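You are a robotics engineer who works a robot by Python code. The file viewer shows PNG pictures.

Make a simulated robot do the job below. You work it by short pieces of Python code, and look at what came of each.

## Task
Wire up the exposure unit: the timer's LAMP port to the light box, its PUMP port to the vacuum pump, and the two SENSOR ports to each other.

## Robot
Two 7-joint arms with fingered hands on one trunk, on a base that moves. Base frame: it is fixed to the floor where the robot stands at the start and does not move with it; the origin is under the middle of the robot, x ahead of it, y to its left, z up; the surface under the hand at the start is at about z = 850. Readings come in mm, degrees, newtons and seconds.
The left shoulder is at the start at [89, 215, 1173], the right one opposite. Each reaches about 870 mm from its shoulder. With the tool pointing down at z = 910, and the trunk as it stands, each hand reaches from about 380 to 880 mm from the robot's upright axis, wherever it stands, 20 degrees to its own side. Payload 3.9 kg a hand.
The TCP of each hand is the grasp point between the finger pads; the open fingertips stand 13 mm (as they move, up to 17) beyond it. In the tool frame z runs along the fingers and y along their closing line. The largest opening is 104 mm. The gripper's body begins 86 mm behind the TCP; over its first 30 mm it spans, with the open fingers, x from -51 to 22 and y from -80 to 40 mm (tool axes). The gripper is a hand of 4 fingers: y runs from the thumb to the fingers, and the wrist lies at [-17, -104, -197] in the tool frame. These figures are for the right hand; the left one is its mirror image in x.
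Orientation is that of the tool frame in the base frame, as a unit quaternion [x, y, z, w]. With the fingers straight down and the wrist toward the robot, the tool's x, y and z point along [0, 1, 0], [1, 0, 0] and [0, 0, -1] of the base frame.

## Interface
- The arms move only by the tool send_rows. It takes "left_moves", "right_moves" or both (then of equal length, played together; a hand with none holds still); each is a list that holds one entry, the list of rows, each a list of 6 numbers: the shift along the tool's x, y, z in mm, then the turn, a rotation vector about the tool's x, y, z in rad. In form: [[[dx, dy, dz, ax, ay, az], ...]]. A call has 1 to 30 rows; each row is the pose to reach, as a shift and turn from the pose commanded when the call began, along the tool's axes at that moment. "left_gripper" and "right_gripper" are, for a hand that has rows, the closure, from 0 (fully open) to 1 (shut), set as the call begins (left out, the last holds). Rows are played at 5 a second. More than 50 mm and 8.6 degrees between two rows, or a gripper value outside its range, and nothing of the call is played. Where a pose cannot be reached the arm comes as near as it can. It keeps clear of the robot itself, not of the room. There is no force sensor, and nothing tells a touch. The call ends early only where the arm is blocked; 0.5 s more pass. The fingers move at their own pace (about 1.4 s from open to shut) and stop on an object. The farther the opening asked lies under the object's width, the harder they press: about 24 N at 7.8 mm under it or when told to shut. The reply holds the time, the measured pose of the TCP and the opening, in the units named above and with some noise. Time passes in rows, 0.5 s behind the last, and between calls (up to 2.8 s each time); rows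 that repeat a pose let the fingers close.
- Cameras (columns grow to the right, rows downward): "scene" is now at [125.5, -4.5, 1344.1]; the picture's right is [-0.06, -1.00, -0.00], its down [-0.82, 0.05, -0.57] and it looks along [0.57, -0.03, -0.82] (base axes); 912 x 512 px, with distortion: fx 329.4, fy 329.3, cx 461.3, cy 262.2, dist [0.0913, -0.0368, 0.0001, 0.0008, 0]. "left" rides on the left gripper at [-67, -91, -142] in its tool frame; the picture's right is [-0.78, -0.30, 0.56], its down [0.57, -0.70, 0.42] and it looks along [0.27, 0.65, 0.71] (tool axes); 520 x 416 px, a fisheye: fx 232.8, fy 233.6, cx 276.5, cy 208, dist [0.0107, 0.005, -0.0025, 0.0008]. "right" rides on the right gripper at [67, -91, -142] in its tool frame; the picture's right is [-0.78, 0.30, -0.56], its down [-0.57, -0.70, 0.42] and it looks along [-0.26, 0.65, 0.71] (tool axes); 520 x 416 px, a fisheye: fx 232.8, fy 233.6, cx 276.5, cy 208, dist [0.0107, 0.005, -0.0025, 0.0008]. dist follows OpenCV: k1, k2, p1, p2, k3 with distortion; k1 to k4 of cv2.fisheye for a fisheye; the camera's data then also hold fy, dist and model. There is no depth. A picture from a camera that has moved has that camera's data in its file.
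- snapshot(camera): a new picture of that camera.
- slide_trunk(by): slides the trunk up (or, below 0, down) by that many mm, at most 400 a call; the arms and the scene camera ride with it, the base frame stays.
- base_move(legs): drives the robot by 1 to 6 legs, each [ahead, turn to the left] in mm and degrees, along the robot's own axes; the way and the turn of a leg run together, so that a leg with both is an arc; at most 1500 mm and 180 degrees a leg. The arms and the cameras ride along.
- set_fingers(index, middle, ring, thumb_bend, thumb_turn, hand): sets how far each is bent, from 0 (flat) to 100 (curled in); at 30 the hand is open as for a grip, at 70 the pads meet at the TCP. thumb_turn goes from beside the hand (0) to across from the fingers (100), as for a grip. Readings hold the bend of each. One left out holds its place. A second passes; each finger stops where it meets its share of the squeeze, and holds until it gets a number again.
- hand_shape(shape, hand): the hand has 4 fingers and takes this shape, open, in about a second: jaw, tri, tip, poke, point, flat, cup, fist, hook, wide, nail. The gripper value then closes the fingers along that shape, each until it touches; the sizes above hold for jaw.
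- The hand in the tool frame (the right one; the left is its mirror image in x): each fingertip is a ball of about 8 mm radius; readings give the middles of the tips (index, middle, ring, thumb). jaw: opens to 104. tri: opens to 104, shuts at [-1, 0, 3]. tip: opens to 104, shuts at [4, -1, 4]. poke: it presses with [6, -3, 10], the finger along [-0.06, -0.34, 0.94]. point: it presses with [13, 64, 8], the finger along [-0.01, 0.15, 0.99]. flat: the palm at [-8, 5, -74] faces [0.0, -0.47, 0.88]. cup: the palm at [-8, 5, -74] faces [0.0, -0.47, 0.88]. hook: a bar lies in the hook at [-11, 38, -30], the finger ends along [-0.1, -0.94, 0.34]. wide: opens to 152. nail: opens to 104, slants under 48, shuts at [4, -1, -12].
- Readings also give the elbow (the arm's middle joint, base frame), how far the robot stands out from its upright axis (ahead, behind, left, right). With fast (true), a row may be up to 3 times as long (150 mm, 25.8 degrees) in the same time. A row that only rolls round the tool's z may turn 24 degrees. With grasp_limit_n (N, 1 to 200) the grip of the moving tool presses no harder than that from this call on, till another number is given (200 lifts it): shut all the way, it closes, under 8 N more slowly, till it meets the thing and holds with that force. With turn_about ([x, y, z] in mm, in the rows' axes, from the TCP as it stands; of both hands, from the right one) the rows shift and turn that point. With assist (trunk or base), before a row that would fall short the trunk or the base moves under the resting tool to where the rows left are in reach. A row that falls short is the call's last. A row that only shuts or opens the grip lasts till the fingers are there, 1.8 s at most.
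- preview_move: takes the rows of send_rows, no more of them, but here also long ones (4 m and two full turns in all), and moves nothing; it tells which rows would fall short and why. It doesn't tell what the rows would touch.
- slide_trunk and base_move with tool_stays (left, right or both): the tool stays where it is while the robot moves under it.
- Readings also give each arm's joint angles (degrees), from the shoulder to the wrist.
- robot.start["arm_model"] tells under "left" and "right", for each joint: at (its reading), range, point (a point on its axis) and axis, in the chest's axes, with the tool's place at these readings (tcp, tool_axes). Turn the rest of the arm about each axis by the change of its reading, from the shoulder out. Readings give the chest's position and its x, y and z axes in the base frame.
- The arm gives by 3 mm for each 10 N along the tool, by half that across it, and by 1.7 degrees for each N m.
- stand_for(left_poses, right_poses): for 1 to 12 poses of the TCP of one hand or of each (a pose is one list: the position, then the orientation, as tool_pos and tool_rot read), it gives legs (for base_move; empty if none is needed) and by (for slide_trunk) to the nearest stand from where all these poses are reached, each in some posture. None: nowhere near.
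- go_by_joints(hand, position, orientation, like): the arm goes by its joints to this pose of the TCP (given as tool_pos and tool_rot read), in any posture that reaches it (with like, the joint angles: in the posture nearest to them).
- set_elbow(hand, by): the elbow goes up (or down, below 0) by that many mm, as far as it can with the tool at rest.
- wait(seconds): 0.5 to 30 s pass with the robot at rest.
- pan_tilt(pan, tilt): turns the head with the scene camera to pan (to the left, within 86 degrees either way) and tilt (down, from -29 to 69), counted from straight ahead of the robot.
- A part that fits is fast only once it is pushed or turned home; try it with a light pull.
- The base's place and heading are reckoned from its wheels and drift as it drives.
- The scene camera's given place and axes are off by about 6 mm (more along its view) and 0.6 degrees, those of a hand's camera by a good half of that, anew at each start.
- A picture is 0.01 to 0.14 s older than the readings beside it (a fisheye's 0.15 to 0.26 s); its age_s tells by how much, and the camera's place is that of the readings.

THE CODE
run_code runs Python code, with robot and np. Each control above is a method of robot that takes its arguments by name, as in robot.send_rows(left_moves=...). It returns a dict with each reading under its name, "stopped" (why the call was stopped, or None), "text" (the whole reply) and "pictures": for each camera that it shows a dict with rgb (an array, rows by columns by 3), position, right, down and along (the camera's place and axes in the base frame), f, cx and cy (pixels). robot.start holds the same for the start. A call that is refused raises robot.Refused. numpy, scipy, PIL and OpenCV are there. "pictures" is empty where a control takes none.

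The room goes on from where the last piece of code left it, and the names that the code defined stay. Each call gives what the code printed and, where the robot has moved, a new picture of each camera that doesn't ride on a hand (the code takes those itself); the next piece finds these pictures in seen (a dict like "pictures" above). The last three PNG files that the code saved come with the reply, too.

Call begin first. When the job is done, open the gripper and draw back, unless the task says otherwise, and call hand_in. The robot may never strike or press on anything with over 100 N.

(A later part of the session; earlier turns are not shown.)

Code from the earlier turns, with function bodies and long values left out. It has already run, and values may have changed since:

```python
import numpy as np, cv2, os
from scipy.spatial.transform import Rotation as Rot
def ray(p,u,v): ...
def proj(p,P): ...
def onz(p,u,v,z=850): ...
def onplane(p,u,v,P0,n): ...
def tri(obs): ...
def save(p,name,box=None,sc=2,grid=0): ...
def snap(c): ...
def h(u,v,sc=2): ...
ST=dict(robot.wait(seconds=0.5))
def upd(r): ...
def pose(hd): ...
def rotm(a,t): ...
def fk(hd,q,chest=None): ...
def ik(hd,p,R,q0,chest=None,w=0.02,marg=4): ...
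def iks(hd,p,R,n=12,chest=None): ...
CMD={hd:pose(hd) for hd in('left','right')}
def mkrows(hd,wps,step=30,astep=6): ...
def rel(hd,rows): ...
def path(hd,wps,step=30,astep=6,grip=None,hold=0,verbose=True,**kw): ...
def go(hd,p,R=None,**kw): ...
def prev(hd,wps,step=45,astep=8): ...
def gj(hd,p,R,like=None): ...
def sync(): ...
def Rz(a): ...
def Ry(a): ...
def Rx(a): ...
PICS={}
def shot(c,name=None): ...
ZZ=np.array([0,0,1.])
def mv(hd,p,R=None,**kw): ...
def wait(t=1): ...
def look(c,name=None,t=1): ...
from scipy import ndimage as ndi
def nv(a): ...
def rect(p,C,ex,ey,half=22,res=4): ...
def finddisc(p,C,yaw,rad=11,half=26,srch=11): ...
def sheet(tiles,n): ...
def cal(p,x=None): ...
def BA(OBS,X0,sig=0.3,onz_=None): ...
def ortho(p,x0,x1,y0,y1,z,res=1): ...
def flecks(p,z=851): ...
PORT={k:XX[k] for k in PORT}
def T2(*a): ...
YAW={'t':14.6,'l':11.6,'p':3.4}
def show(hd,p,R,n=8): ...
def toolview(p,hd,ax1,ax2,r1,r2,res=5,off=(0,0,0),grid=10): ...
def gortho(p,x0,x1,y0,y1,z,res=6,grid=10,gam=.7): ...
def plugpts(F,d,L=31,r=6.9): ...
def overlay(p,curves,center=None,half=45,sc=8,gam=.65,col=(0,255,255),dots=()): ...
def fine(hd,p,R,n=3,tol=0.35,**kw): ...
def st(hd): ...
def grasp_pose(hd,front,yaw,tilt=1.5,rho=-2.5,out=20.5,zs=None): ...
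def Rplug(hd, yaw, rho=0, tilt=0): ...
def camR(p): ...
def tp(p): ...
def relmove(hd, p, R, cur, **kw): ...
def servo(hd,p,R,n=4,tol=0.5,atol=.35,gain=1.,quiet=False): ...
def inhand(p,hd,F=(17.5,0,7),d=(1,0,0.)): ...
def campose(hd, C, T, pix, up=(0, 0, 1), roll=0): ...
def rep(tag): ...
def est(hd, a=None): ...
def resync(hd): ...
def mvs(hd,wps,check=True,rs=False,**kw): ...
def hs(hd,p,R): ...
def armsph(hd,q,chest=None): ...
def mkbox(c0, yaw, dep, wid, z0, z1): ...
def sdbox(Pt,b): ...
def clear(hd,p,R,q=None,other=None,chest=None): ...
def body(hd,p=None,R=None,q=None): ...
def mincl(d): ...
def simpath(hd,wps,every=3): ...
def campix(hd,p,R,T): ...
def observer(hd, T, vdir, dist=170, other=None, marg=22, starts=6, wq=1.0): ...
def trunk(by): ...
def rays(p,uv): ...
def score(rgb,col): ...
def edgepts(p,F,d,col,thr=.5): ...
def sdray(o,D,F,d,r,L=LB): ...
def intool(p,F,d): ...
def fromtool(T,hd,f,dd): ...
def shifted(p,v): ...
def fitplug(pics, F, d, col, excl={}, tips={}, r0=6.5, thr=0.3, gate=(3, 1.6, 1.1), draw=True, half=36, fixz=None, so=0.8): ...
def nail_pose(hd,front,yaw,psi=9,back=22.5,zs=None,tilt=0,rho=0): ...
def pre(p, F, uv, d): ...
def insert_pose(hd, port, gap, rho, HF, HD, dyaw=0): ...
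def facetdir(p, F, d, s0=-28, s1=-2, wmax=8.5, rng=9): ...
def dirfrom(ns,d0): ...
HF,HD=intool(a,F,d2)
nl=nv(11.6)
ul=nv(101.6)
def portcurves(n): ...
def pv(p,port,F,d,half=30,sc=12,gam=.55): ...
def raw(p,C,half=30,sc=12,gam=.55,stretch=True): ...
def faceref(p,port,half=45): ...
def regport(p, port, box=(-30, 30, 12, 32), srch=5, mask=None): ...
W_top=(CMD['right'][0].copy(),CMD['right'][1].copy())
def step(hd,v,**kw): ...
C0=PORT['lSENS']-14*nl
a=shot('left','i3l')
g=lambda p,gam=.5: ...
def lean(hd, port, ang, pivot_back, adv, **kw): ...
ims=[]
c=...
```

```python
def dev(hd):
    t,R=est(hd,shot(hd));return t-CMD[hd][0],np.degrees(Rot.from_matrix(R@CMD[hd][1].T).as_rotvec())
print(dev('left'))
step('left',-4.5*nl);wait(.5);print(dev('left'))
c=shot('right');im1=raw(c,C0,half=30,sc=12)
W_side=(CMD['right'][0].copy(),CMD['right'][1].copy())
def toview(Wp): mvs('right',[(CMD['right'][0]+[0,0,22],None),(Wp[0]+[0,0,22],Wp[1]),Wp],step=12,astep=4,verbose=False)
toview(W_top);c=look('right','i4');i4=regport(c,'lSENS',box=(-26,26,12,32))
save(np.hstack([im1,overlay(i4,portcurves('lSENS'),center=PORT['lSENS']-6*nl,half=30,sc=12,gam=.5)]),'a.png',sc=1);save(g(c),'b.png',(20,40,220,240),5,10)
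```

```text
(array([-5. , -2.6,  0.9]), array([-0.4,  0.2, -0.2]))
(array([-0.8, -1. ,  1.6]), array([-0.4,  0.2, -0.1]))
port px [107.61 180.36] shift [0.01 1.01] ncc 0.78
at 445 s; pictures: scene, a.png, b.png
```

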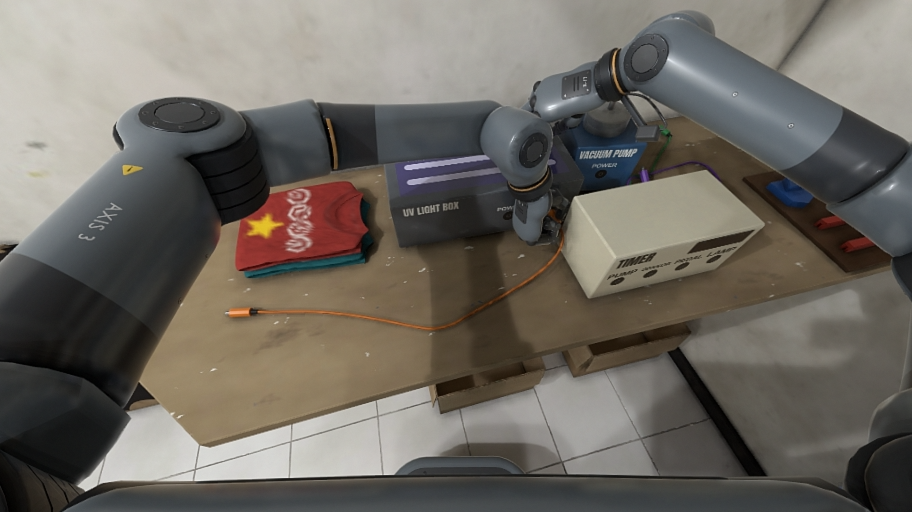

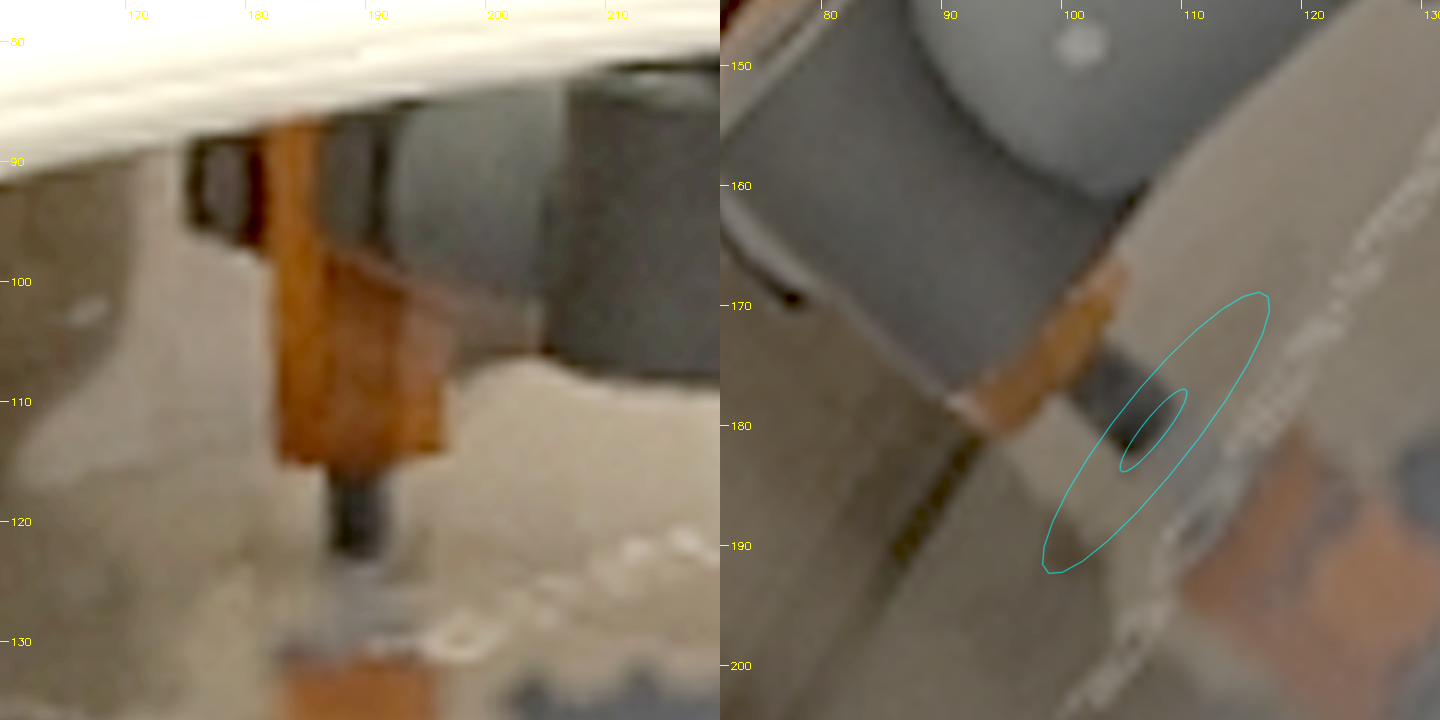

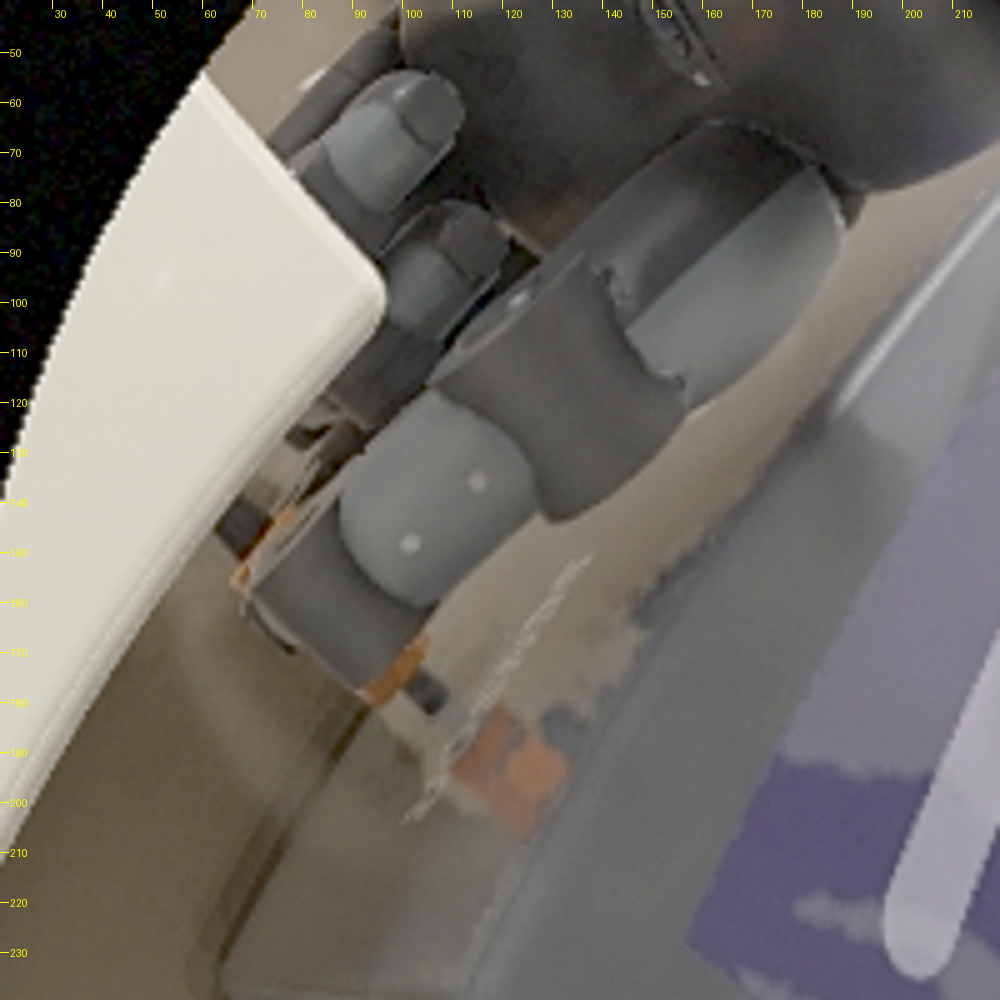

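```python
step('left',-3*nl);lean('left','lSENS',-2.5,1,0);step('left',1.0*ZZ);step('left',0.8*nl)
c=look('right','i5');i5=regport(c,'lSENS',box=(-26,26,12,32))
toview(W_side);c=look('right','i6');i6=regport(c,'lSENS',box=(-26,26,12,32))
def axisline(port): return [np.array([PORT[port]-k*nv(YAW[port[0]]) for k in(0,10,20,30,45)])]
def pv2(p,port,half=20,sc=18,gam=.5): return overlay(p,portcurves(port)+axisline(port),center=PORT[port]-7*nv(YAW[port[0]]),half=half,sc=sc,gam=gam)
save(np.hstack([pv2(i5,'lSENS'),pv2(i6,'lSENS')]),'a.png',sc=1)
```

```text
port px [107.77 180.03] shift [0.26 1.02] ncc 0.83
port px [189.63 122.67] shift [-0.33  0.76] ncc 0.48
at 453 s; pictures: scene, a.png
```

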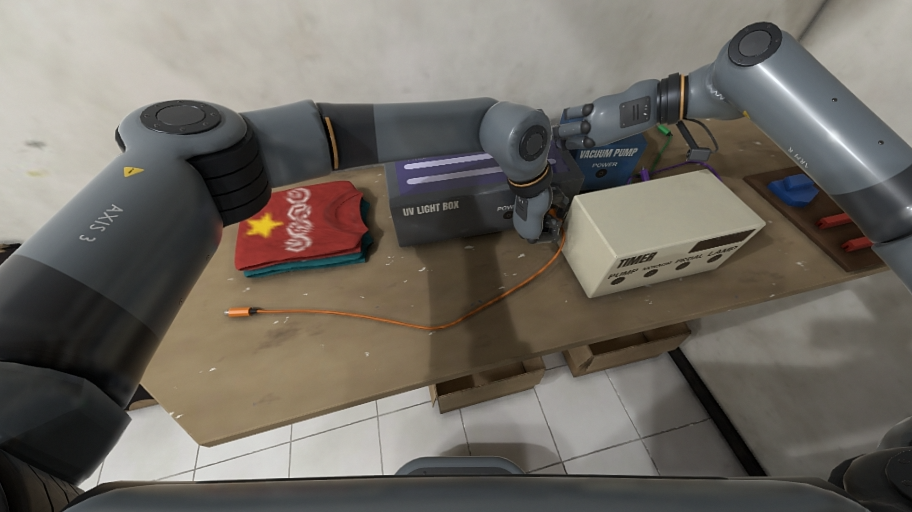

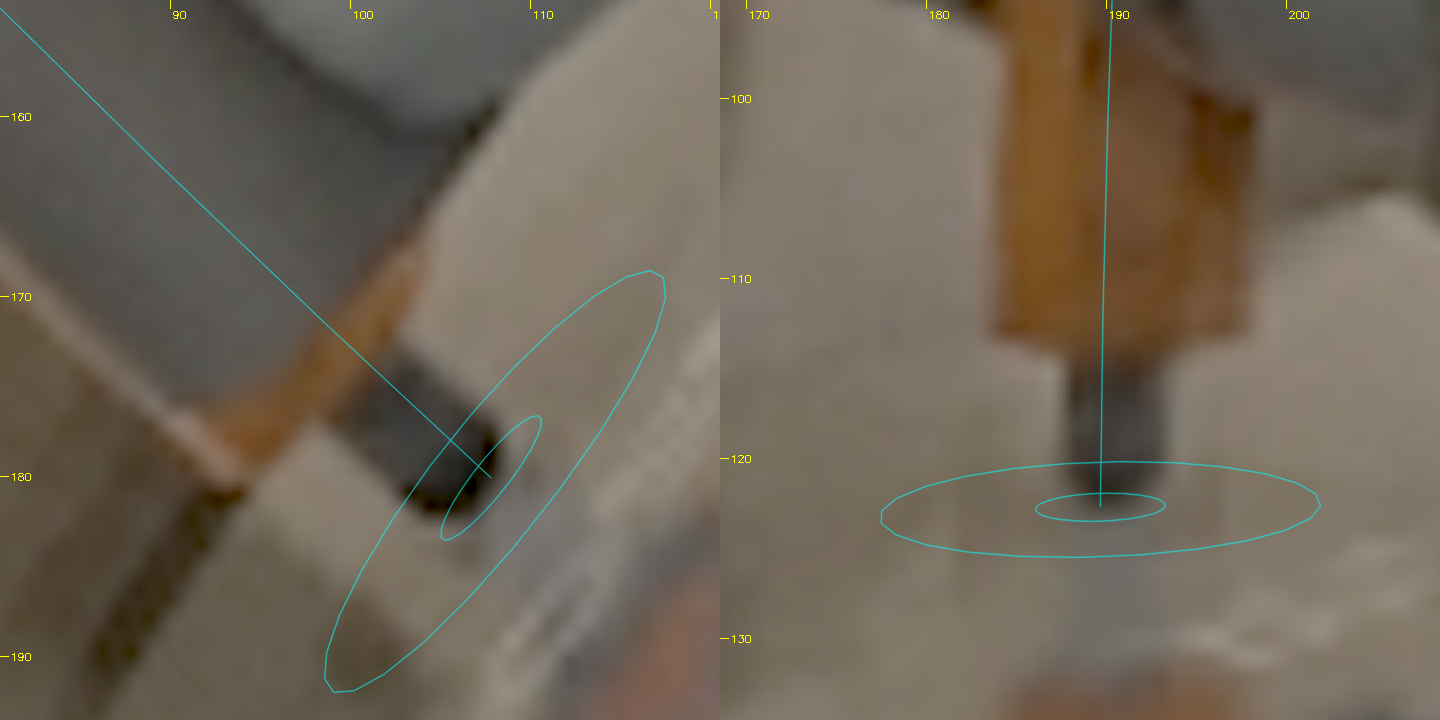

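```python
def meas(p,port,col,ref=None):
    # shoulder's distance from the face and the pin's side offset, as this camera sees them (mm)
    q=cal(p if ref is None else dict(ref,rgb=p['rgb']));n=nv(YAW[port[0]]);C=PORT[port];v=C-q['position'];v/=np.linalg.norm(v);w=np.cross(v,n);w/=np.linalg.norm(w)
    s_=np.arange(-1,20,.1);ww=np.arange(-10,10,.1);S,W=np.meshgrid(s_,ww,indexing='ij');uv=proj(q,C-S.reshape(-1,1)*n+W.reshape(-1,1)*w)
    I=np.stack([ndi.map_coordinates(p['rgb'][...,k].astype(float),[uv[:,1],uv[:,0]],order=3).reshape(S.shape) for k in range(3)],-1)
    sc=score(I,col);pr=sc[:,(np.abs(ww)>3)&(np.abs(ww)<5)].mean(1);gr=np.gradient(ndi.gaussian_filter1d(pr,4));i=gr[:150].argmax()
    pw=np.clip(sc[i+15:i+45].mean(0),.25,.7)-.25
    return round(float(s_[i]),1),round(float((pw*ww).sum()/pw.sum()),2)
sd_=-0.67*ul+0.74*ZZ
print('now',meas(c,'lSENS','o',i6))
ims=[]
step('left',-1.5*nl)
for k in range(6):
    step('left',-0.8*sd_);step('left',1.0*nl);c0=look('right',t=.5);m0=meas(c0,'lSENS','o',i6)
    step('left',4.5*nl,step=1);c=look('right',t=.5);m=meas(c,'lSENS','o',i6);print(k,m0,m,dev('left')[0]);ims.append(raw(c,C0,half=25,sc=10))
    if m[0]<m0[0]-3.2: print('went in');break
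    step('left',-5.5*nl)
save(sheet(ims,3),'a.png',sc=1)
```

```text
now (8.5, -0.59)
0 (8.3, -1.0) (6.9, -0.21) [-2.9 -2.6  1.3]
1 (8.6, -0.75) (6.9, -0.37) [-2.4 -1.7  1.2]
2 (8.6, 0.21) (6.9, -0.64) [-2.1 -1.6  1.3]
3 (8.6, -0.52) (7.5, -0.11) [-2.6 -1.7  1.6]
4 (9.5, 0.13) (7.5, -0.49) [-1.9 -1.8  2. ]
5 (9.6, -0.39) (7.6, -0.09) [-2.3 -2.3  1.7]
at 479 s; pictures: scene, a.png
```

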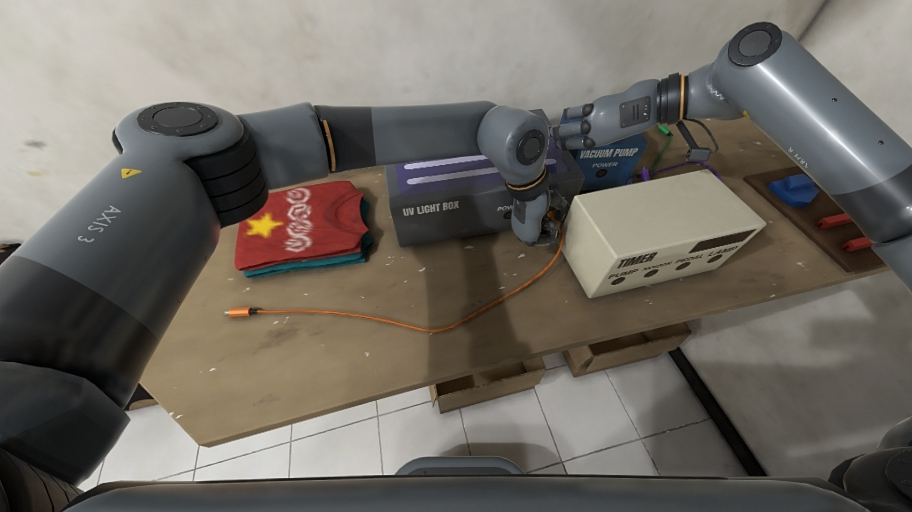

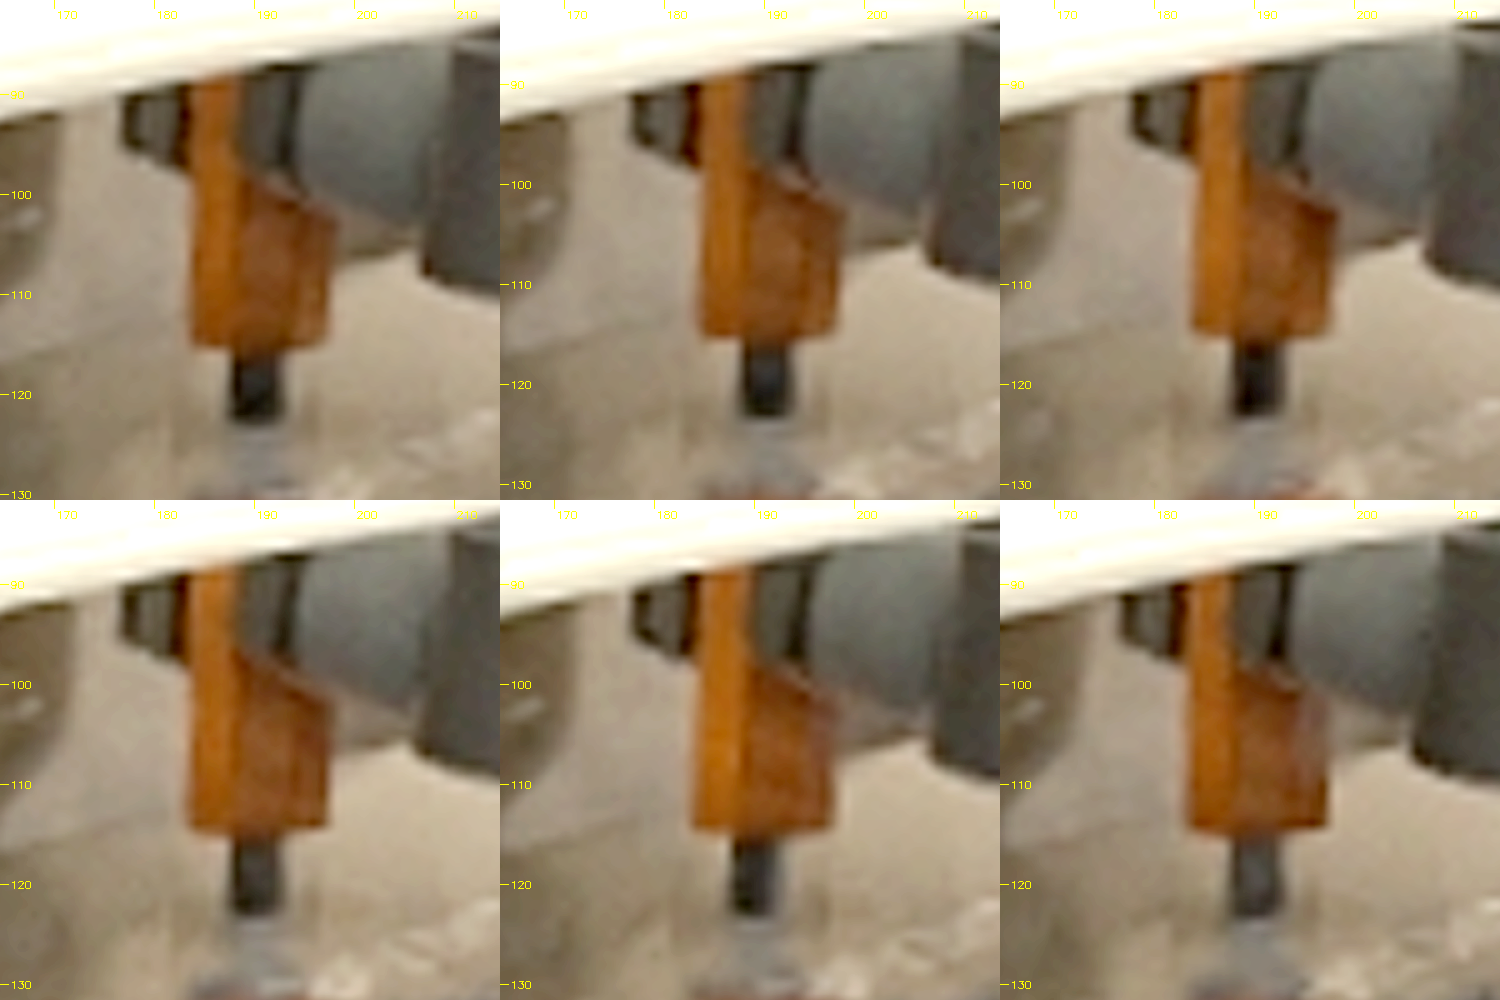

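```python
pd_=0.74*ul+0.67*ZZ
step('left',3.2*sd_)   # back to the place of the second peck
base_=CMD['left'][0].copy();ims=[]
for off in(5,2.5,1.2,0,-1.2,-2.5):
    go('left',base_+off*pd_-0.0*nl,verbose=False,step=1.5);step('left',1.0*nl);c0=look('right',t=.5);m0=meas(c0,'lSENS','o',i6)
    step('left',4.5*nl,step=1);c=look('right',t=.5);m=meas(c,'lSENS','o',i6);print(off,m0,m,dev('left')[0]);ims.append(raw(c,C0+8*nl,half=25,sc=10))
    if m[0]<5.5: print('went in');break
    step('left',-5.5*nl)
save(sheet(ims,3),'a.png',sc=1)
```

```text
5 (8.1, -4.84) (7.3, -4.45) [-3.8 -2.6  0.6]
2.5 (8.3, -1.98) (6.8, -1.17) [-2.3 -2.5  0.5]
1.2 (9.6, -1.46) (7.0, -0.43) [-2.3 -2.2  1. ]
0 (8.7, -0.58) (6.9, -0.36) [-2.1 -1.6  0.4]
-1.2 (9.4, 1.45) (8.4, 1.35) [-3.7 -2.1  1.7]
-2.5 (8.1, 2.71) (7.1, 3.46) [-3.4 -2.2  1.4]
at 505 s; pictures: scene, a.png
```

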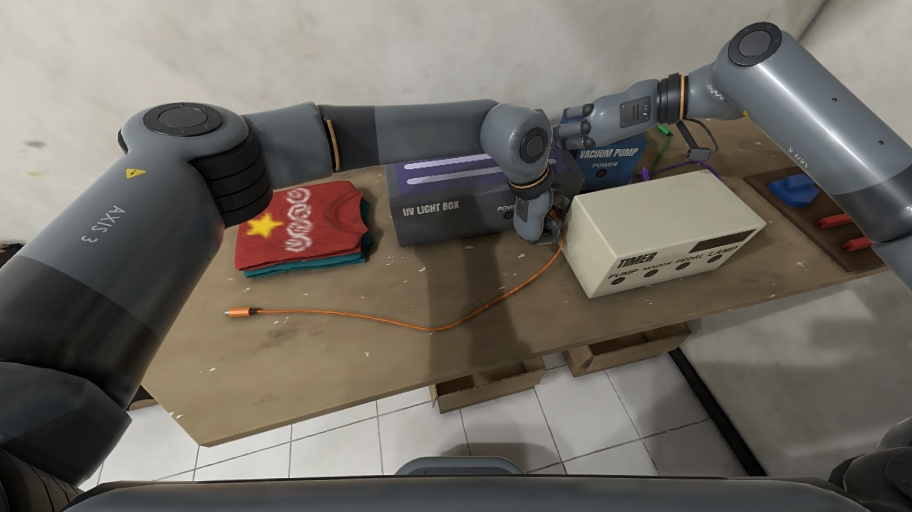

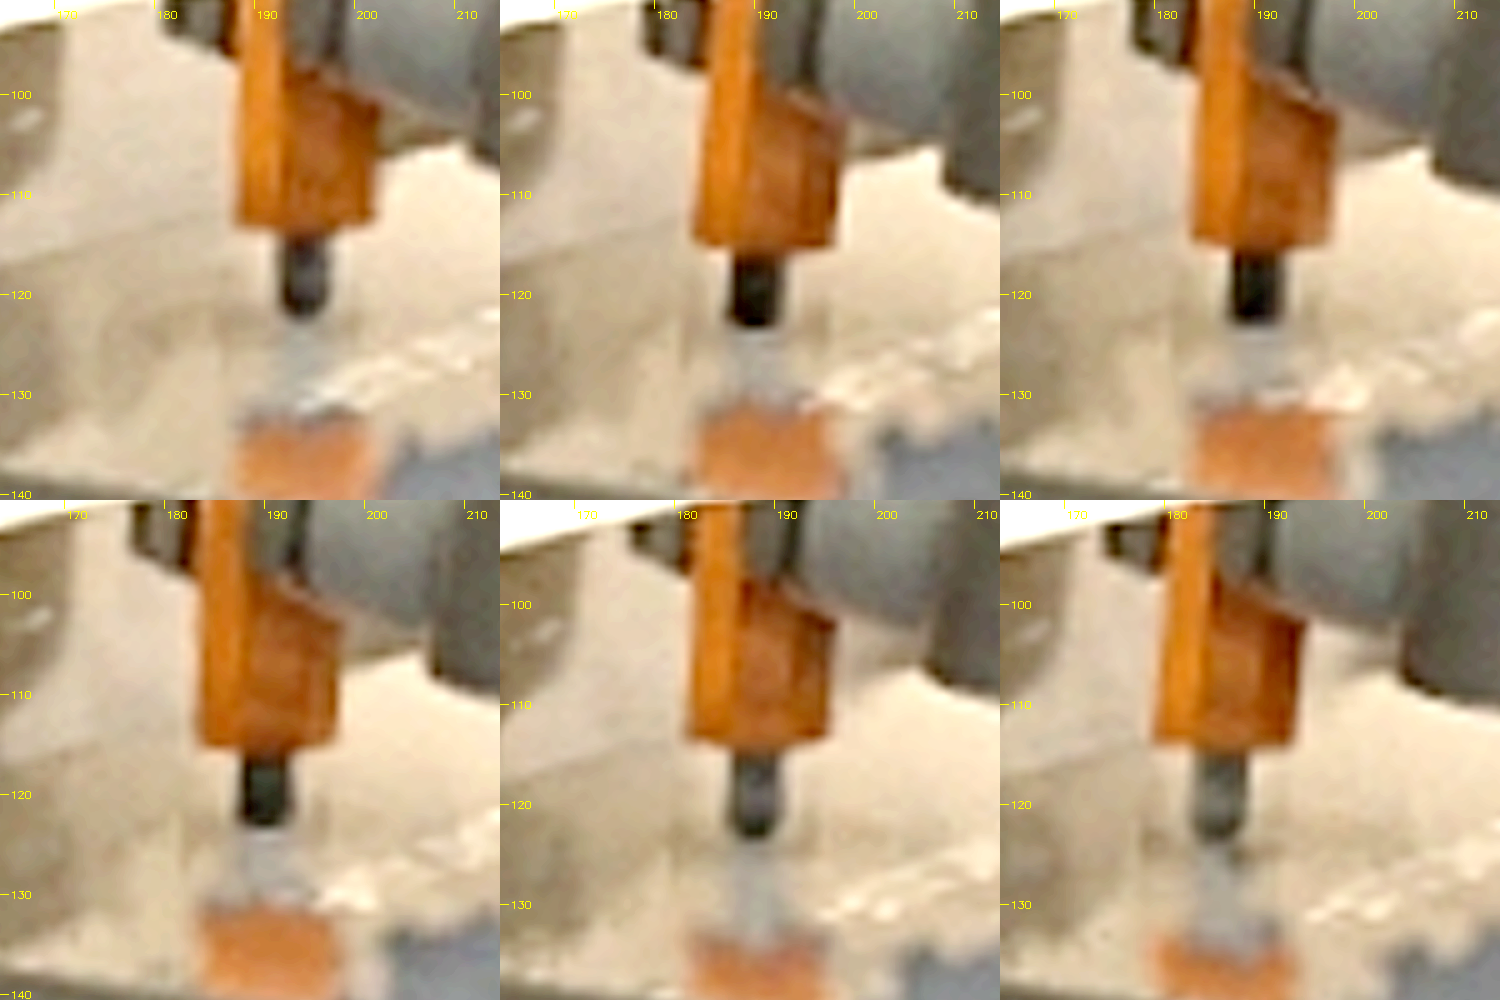

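```python
go('left',base_+0.4*sd_+0.7*pd_,verbose=False,step=1.5);step('left',1.0*nl);step('left',3.5*nl,step=1)
c=look('right',t=.5);print(meas(c,'lSENS','o',i6));ims=[raw(c,C0+4*nl,half=25,sc=10)]
lean('left','lSENS',3,30,0)
go('left',CMD['left'][0],grip=1.0,hold=5,verbose=False,grasp_limit_n=20)
c=look('right',t=.5);print(meas(c,'lSENS','o',i6),dev('left'));st('left');ims.append(raw(c,C0+4*nl,half=25,sc=10))
for k in range(4):
    step('left',1.7*nl,step=.9);c=look('right',t=.5);m=meas(c,'lSENS','o',i6);print(k,m,dev('left'),ST['left_gripper_width']);ims.append(raw(c,C0+4*nl,half=25,sc=10))
    if m[0]<1.5:break
save(sheet(ims,3),'a.png',sc=1)
```

```text
(6.8, -0.27)
(7.7, -0.24) (array([-1.1, -1.7,  0. ]), array([-0.3,  0.3, -0. ]))
left [ 536.2 -184.3  892.8] w 6.0 [[-7.6, 7.5, -12.4], [10.9, -3.7, -57.3], [30.5, -5.8, -64.0], [-0.3, -12.8, -13.3]] [75.0, 100.0, 100.0, 50.0, 100.0]
0 (7.1, 0.48) (array([-1.7, -1.5, -0.3]), array([-0.3,  0.3, -0. ])) 5.9
1 (7.0, -0.01) (array([-3.2, -1.6, -0.5]), array([-0.3,  0.3, -0.1])) 5.8
2 (6.9, 0.11) (array([-5.4, -1.9, -0.3]), array([-0.1,  0.5, -0.2])) 5.7
3 (6.6, 0.42) (array([-6.8, -2.3, -0.6]), array([-0.2,  0.5, -0.2])) 5.5
at 516 s; pictures: scene, a.png
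```

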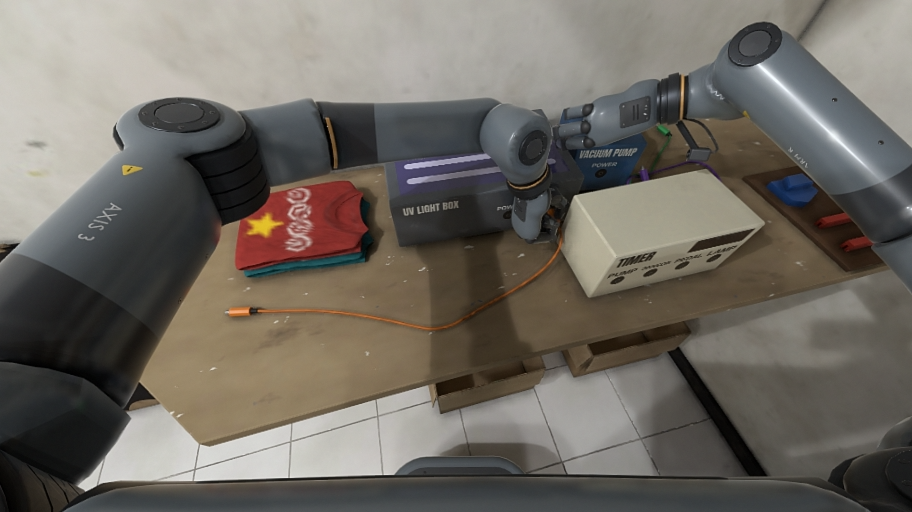

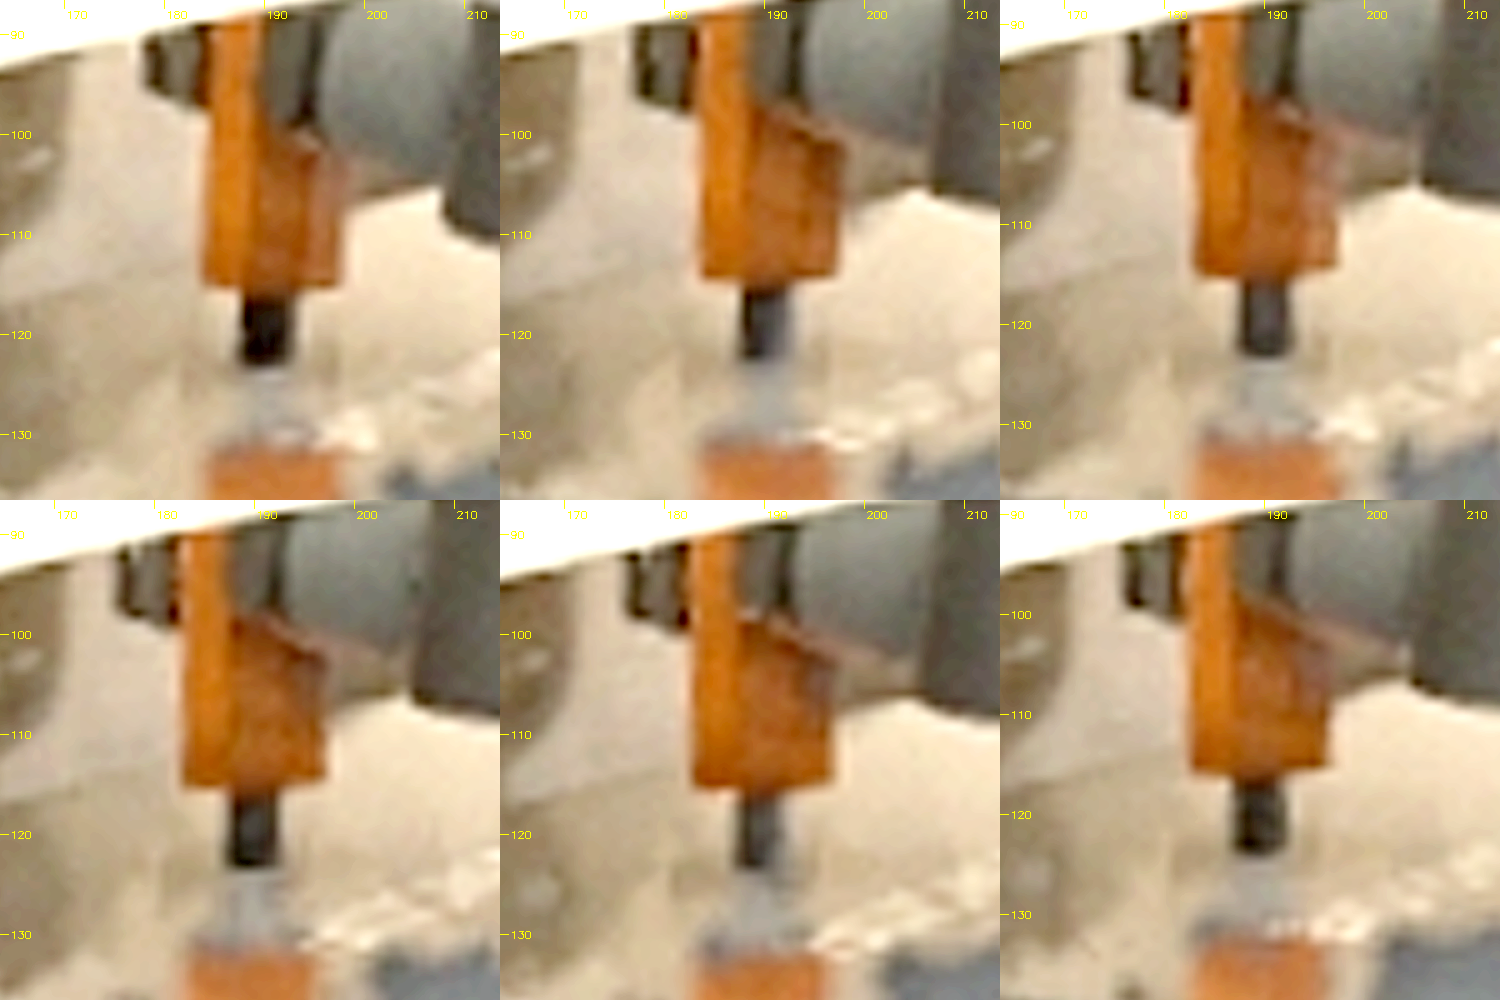

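```python
step('left',-11.5*nl,step=2);print(dev('left')[0],meas(look('right'),'lSENS','o',i6))
def ringimg(k,port):
    q=cal(PICS[k]);uv,sc,rad,rms,im,Q=finddisc(q,PORT[port],YAW[port[0]]);im,g_=rect(q,Q,np.cross(nv(YAW[port[0]]),ZZ),-ZZ,13,10)
    G=im.astype(float).mean(2);X,Y=np.meshgrid(g_,g_);rr=np.hypot(X,Y);rs=np.arange(0,7,.25);pr=np.array([G[(rr>=r_)&(rr<r_+.25)].mean() for r_ in rs]);w_=np.maximum(pr-(pr.max()+pr[-4:].mean())/2,0)
    r_=(w_*(rs+.125)).sum()/max(w_.sum(),1e-9);lo,hi=np.percentile(G[rr<9],[1,99.8]);im=np.clip((G-lo)/(hi-lo)*255,0,255).astype(np.uint8);im=np.dstack([im]*3).copy();cv2.putText(im,f'{k} {port} {r_:.2f}',(3,14),0,.5,(255,0,0));return im
save(sheet([ringimg(*x) for x in[('o2','lPOW'),('l5','lPOW'),('o2','lSENS'),('l5','lSENS'),('i2','pPOW'),('i0','pPOW'),('r8','tPUMP'),('r7','tPUMP'),('r8','tSENS'),('r7','tSENS'),('r7','tPED'),('r7','tLAMP')]],6),'a.png',sc=1)
save(gortho(PICS['v1'],540,620,-520,-340,855.5,8),'b.png',sc=1)
```

```text
[-0.2 -1.1  1.1] (10.7, -1.59)
at 518 s; pictures: scene, a.png, b.png
```

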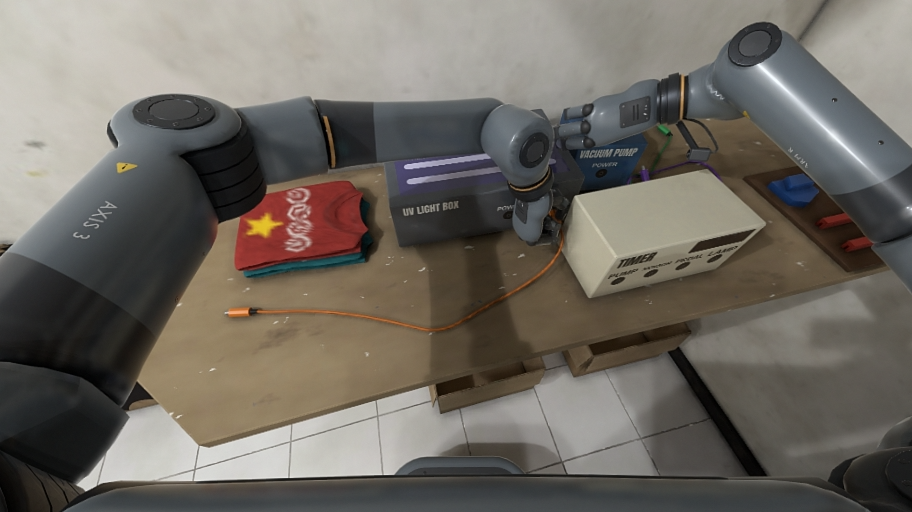

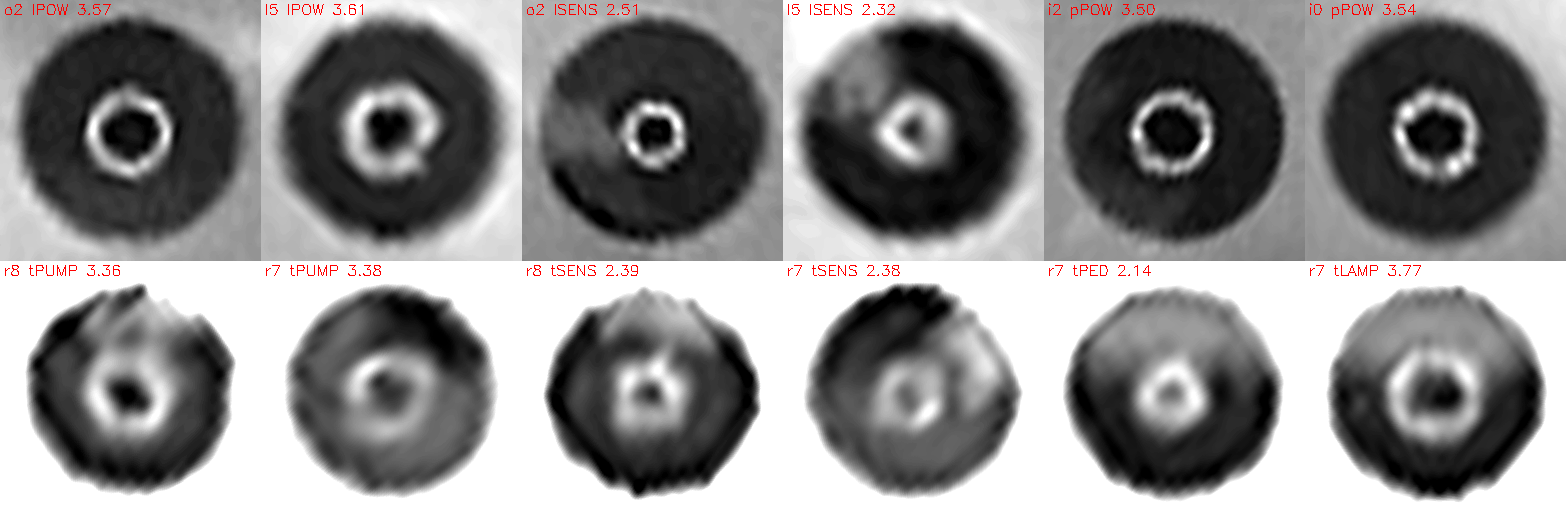

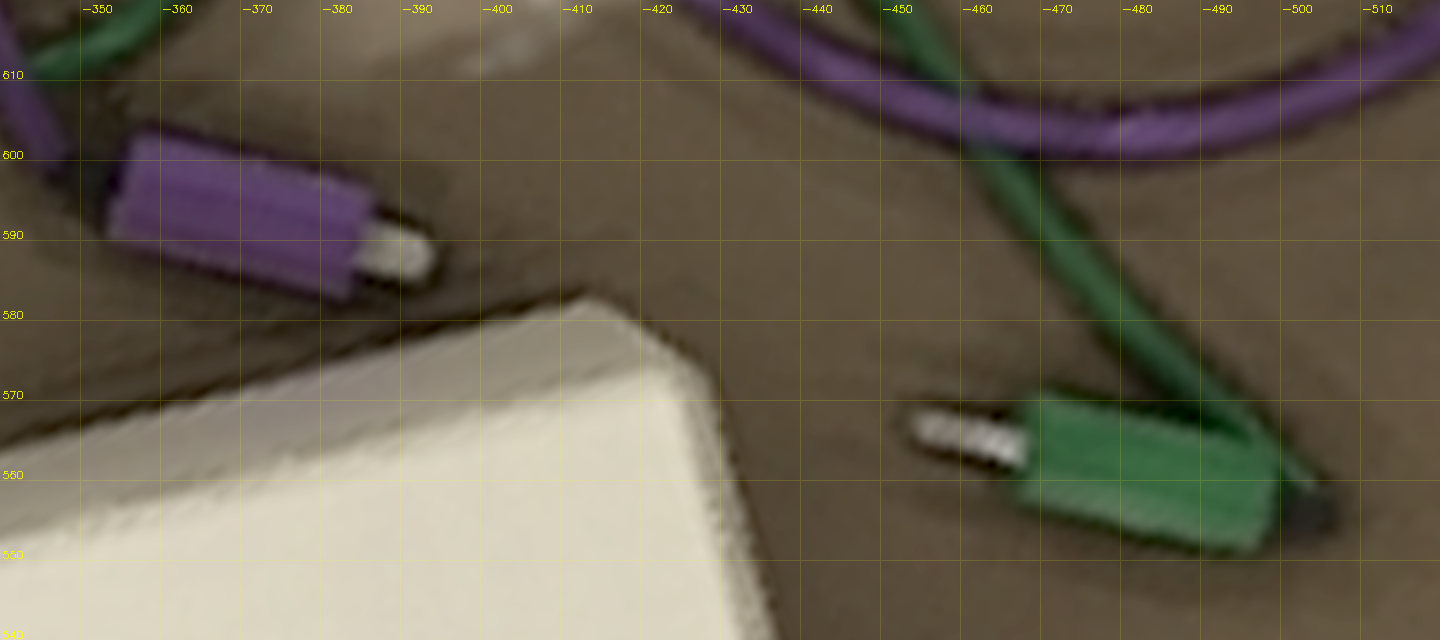

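```python
go('left',CMD['left'][0],grip=1.0,verbose=False,grasp_limit_n=15)
step('left',-1.0*nl);step('left',35*ul,step=4);step('left',25*ul-25*nl+20*ZZ,step=6);step('left',-20*nl+45*ZZ,step=10)
a=look('left','o14');c=shot('right','o15')
F,d=fromtool(tp(a),'left',HF,HD)
save(np.hstack([overlay(x,plugpts(F,d),center=F-8*d,half=36,sc=10) for x in(a,c)]),'a.png',sc=1)
nt=nv(14.6);ut=nv(104.6)
pi,Ri=insert_pose('left','tPUMP',12,45,HF,HD);ql,e=ik('left',pi,Ri,ST['left_joint angles']);print(pi,ql,e,fk('left',ql)[2][3])
ot=body('left',pi,Ri,ql)
ob=observer('right',PORT['tPUMP']-5*nt,-ut-0.3*nt+0.2*ZZ,dist=160,other=ot,starts=10,marg=22)
ob2=observer('right',PORT['tPUMP']-5*nt,-0.45*ut-0.25*nt+ZZ,dist=170,other=ot,starts=10,marg=22)
```

```text
[ 370.4 -266.7  891.8] [ 96.9   7.9 -88.8  75.6 -72.3  63.6  21.9] 0.0013448844539783885 [ 367.9  134.2 1181.1]
5.2 [  -6.   24.   37.  115.  133.  -88. -135.] tcp [ 460. -289. 1035.] uv [147.  89.] dist 176 [-0.04 -0.98  0.2 ] ('timer', 7, 20)
5.2 [  -5.   24.   37.  115.  133.  -89. -135.] tcp [ 461. -290. 1035.] uv [147.  88.] dist 176 [-0.04 -0.98  0.2 ] ('timer', 7, 20)
6.1 [ 19.  98. -57. 106. 155. -76.  37.] tcp [ 280. -293.  848.] uv [113. 155.] dist 161 [-0.04 -0.98  0.19] ('table', 3, 22)
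3.6 [ 29. 104. -46. 122. 124. -88.  24.] tcp [ 277. -346.  902.] uv [272.  41.] dist 172 [-0.12 -0.44  0.89] ('table', 3, 22)
3.6 [ 35. 105. -53. 122. 124. -87.  24.] tcp [ 277. -346.  902.] uv [272.  41.] dist 172 [-0.12 -0.44  0.89] ('table', 3, 22)
15.0 [ 33. 112. -32. 129. 136. -30. -75.] tcp [ 516. -261. 1004.] uv [ 99. 173.] dist 207 [-0.12 -0.45  0.88] ('timer', 10, 21)
at 526 s; pictures: scene, a.png
```

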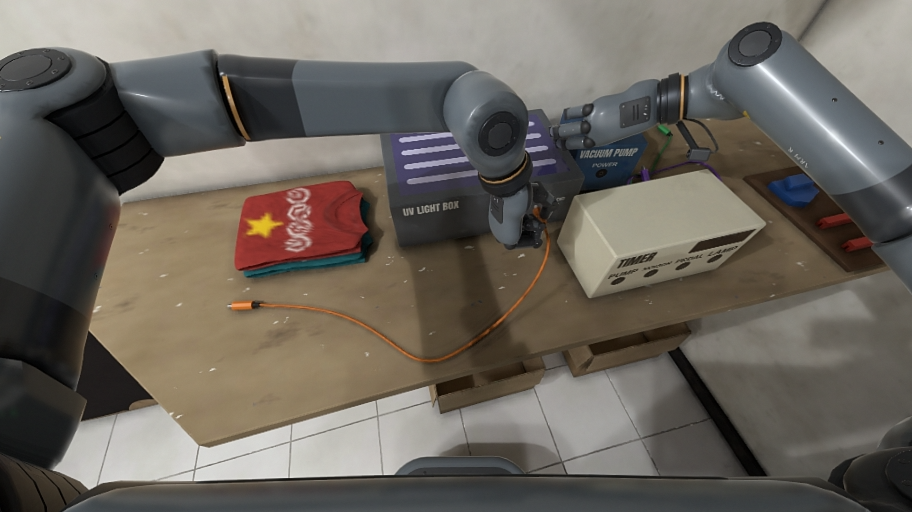

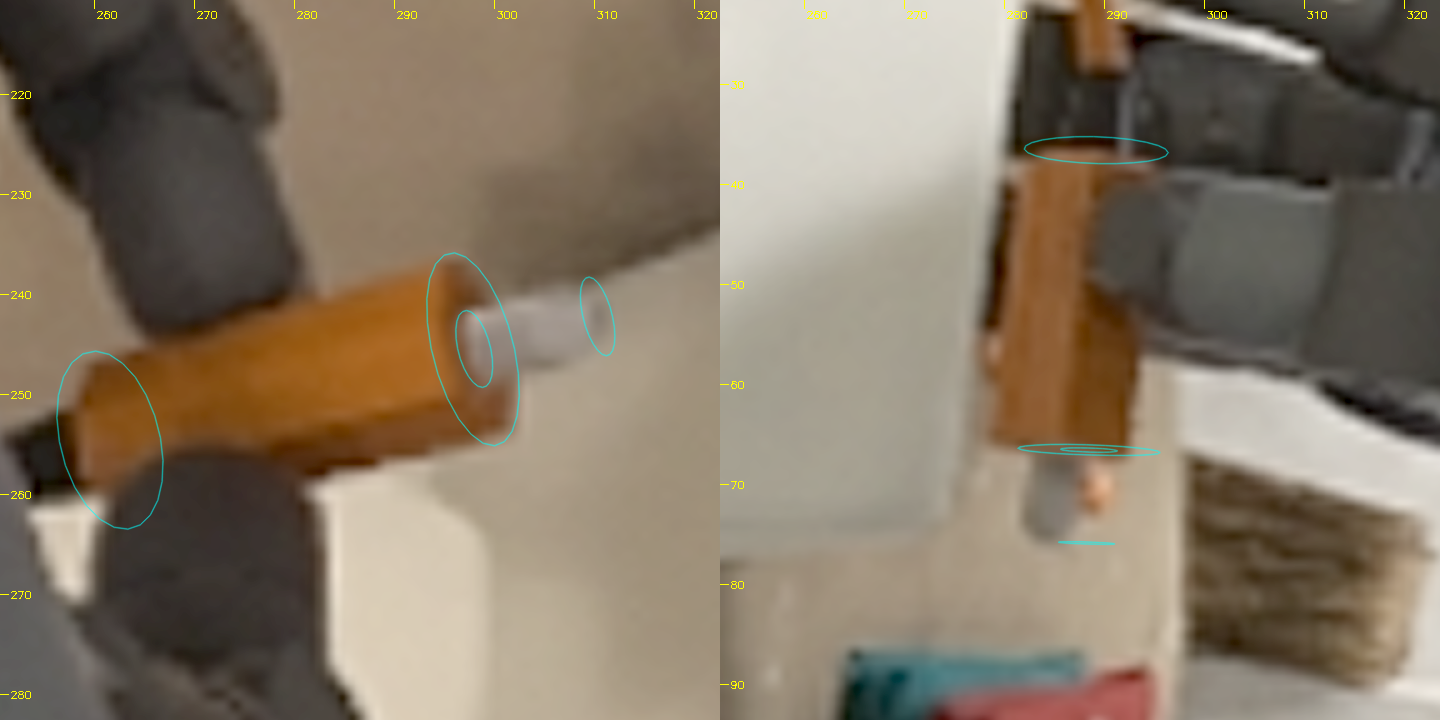

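```python
c2=pre(c,F,(284.4,75.6),d)
F,d,im,O=fitplug([a,c2],F,d,'o',tips={0:(309.8,242.7),1:(284.4,75.6)},so=1.5,gate=(2,1.3,1.1),thr=.4);intool(a,F,d)
ns=[facetdir(a,F,d,-20,-3),facetdir(shifted(c2,O[1]),F,d,-27,-2)];d2=dirfrom(ns,d);HF2,HD=intool(a,F,d2)
HF=(HF+HF2)/2
resync('right');resync('left')
p,R,q=ob2[0];Rm=Rot.from_matrix([CMD['right'][1],R]).mean().as_matrix()
w=[(CMD['right'][0]+[0,-30,60],None),((480,-380,1060),Rm),((330,-400,1000),R),(p,R)]
simpath('right',w);prev('right',w)
```

```text
F [ 497.07 -122.93  966.41] yaw 8.8 up 4.6 r [6.24 6.83] shift [[ 0.27  0.33 -0.61]]
in tool F [23.75 -8.11 -8.76] yaw to thumb 19.1 pitch down 5.0
  facet turn -0.75 peak 1.34
  facet turn 3.25 peak 1.66
in tool F [23.75 -8.11 -8.76] yaw to thumb 17.1 pitch down 7.6
[ 653. -204. 1019.] 0.0 [  35.   57.  -12.   97.  111.  -67. -113.] el [ 233. -445. 1045.] ('cyl', 8, 17)
[ 637. -239. 1059.] 0.0 [  34.   58.   -4.   99.  107.  -74. -101.] el [ 228. -450. 1049.] ('cyl', 9, 39)
[ 590. -281. 1059.] 0.0 [ 29.  73.  -4. 108. 108. -72. -77.] el [ 187. -486. 1097.] ('timer', 10, 86)
[ 543. -323. 1059.] 0.0 [ 27.  86.  -6. 110. 112. -74. -58.] el [ 154. -502. 1152.] ('fan', 15, 56)
[ 496. -366. 1060.] 0.0 [ 29.  97. -11. 109. 118. -80. -43.] el [ 133. -503. 1201.] ('fan', 15, 39)
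[ 453. -384. 1049.] 0.0 [ 66. 105. -55. 111. 123. -84. -28.] el [ 127. -493. 1247.] ('fan', 15, 42)
[ 412. -389. 1033.] 0.0 [ 77. 104. -70. 110. 123. -91. -11.] el [ 132. -492. 1249.] ('timer', 5, 39)
[ 371. -395. 1016.] 0.0 [ 79. 104. -78. 109. 126. -98.   4.] el [ 135. -492. 1247.] ('timer', 4, 12)
[ 330. -400. 1000.] 0.0 [  75.  105.  -81.  107.  130. -104.   18.] el [ 131. -495. 1242.] ('timer', 3, 14)
[ 298. -368.  941.] 0.0 [ 56. 106. -69. 117. 127. -93.  21.] el [ 120. -498. 1233.] ('timer', 3, 23)
[ 277. -346.  902.] 0.0 [ 39. 105. -57. 122. 124. -87.  23.] el [ 117. -501. 1221.] ('table', 3, 22)
worst ('timer', 3, 10)
every row is in reach
right fingertips at the last pose, as now bent (base frame): [[284.0, -332.0, 883.0], [282.0, -351.0, 878.0], [324.0, -386.0, 917.0], [268.0, -351.0, 920.0]]
at 528 s; pictures: scene
```

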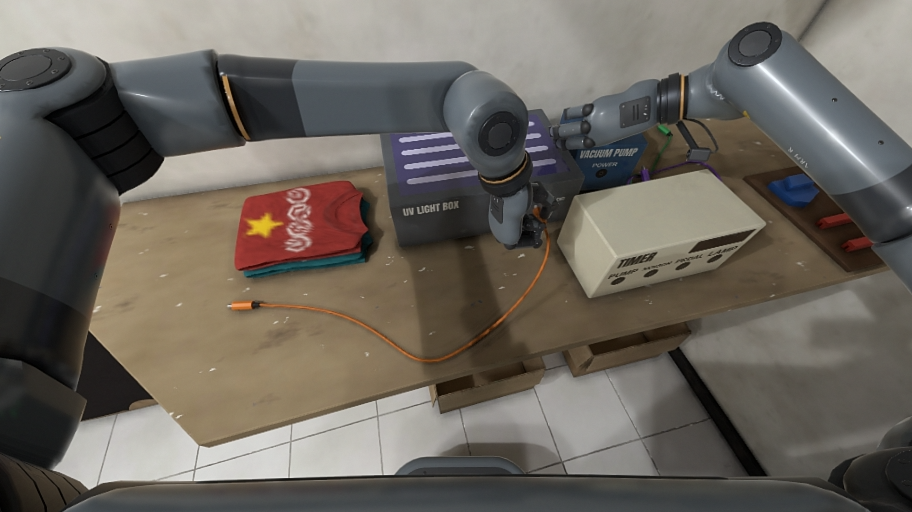

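```python
HD=dirfrom([np.cross(HD,[0,0,1]),np.cross(HD,[0,1,0])],HD);y_,p_=np.radians(18.3),np.radians(5.5);HD=np.array([np.cos(y_)*np.cos(p_),-np.sin(y_)*np.cos(p_),np.sin(p_)])
w=[(CMD['right'][0]+[0,-30,60],None),((480,-380,1080),Rm),((320,-400,1030),R),(p,R)]
mvs('right',w,step=20,astep=5);resync('right');W_top=(p,R)
pi,Ri=insert_pose('left','tPUMP',20,45,HF,HD)
w=[((420,-140,975),Ri),(pi-25*nt+70*ut+50*ZZ,Ri),(pi-15*nt+15*ZZ,Ri),(pi,Ri)]
if simpath('left',w)[2]>3:
    mvs('left',w,step=10,astep=3);resync('left');mv('left',pi+6*nt,Ri,step=2)
    a=look('left');c=shot('right','j1');save(c,'b.png');F,d=fromtool(tp(a),'left',HF,HD);save(pv(c,'tPUMP',F,d,half=40,sc=10),'a.png',sc=1)
```

```text
right at [ 278.7 -345.4  900.4] err [ 1.5  0.6 -1.1] 0.4 w 24.8 q [ 29.6 103.5 -47.4 121.8 123.  -87.7  23.8] el [118.8, -501.1, 1216.8]
[ 448. -138.  966.] 0.0 [ 94.  38. -84.  97. -75.  64.  13.] el [ 371.  284. 1218.] ('timer', 9, 45)
[ 381. -167.  961.] 0.0 [101.  30. -87.  98. -73.  66.  27.] el [ 375.  232. 1241.] ('timer', 9, 31)
[ 322. -208.  940.] 0.0 [103.  20. -87.  98. -76.  63.  38.] el [ 374.  180. 1237.] ('timer', 8, 48)
[ 349. -273.  905.] 0.0 [101.   6. -89.  79. -75.  63.  31.] el [ 364.  120. 1205.] ('timer', 7, 27)
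[ 364. -269.  890.] 0.0 [ 98.   6. -89.  77. -77.  63.  29.] el [ 367.  124. 1191.] ('timer', 7, 12)
worst ('timer', 7, 12)
left at [ 363.3 -270.5  892.3] err [-0.4 -1.2  2.1] 0.05 w 5.5 q [ 96.9   6.4 -87.7  77.2 -78.6  64.2  28.7] el [366.3, 125.2, 1184.5]
left at [ 370.5 -267.6  888.6] err [ 1.   0.2 -1.6] 0.05 w 5.5 q [ 96.3   6.8 -88.   76.8 -78.6  64.1  27.7] el [367.5, 128.5, 1183.7]
at 548 s; pictures: scene, b.png, a.png
```

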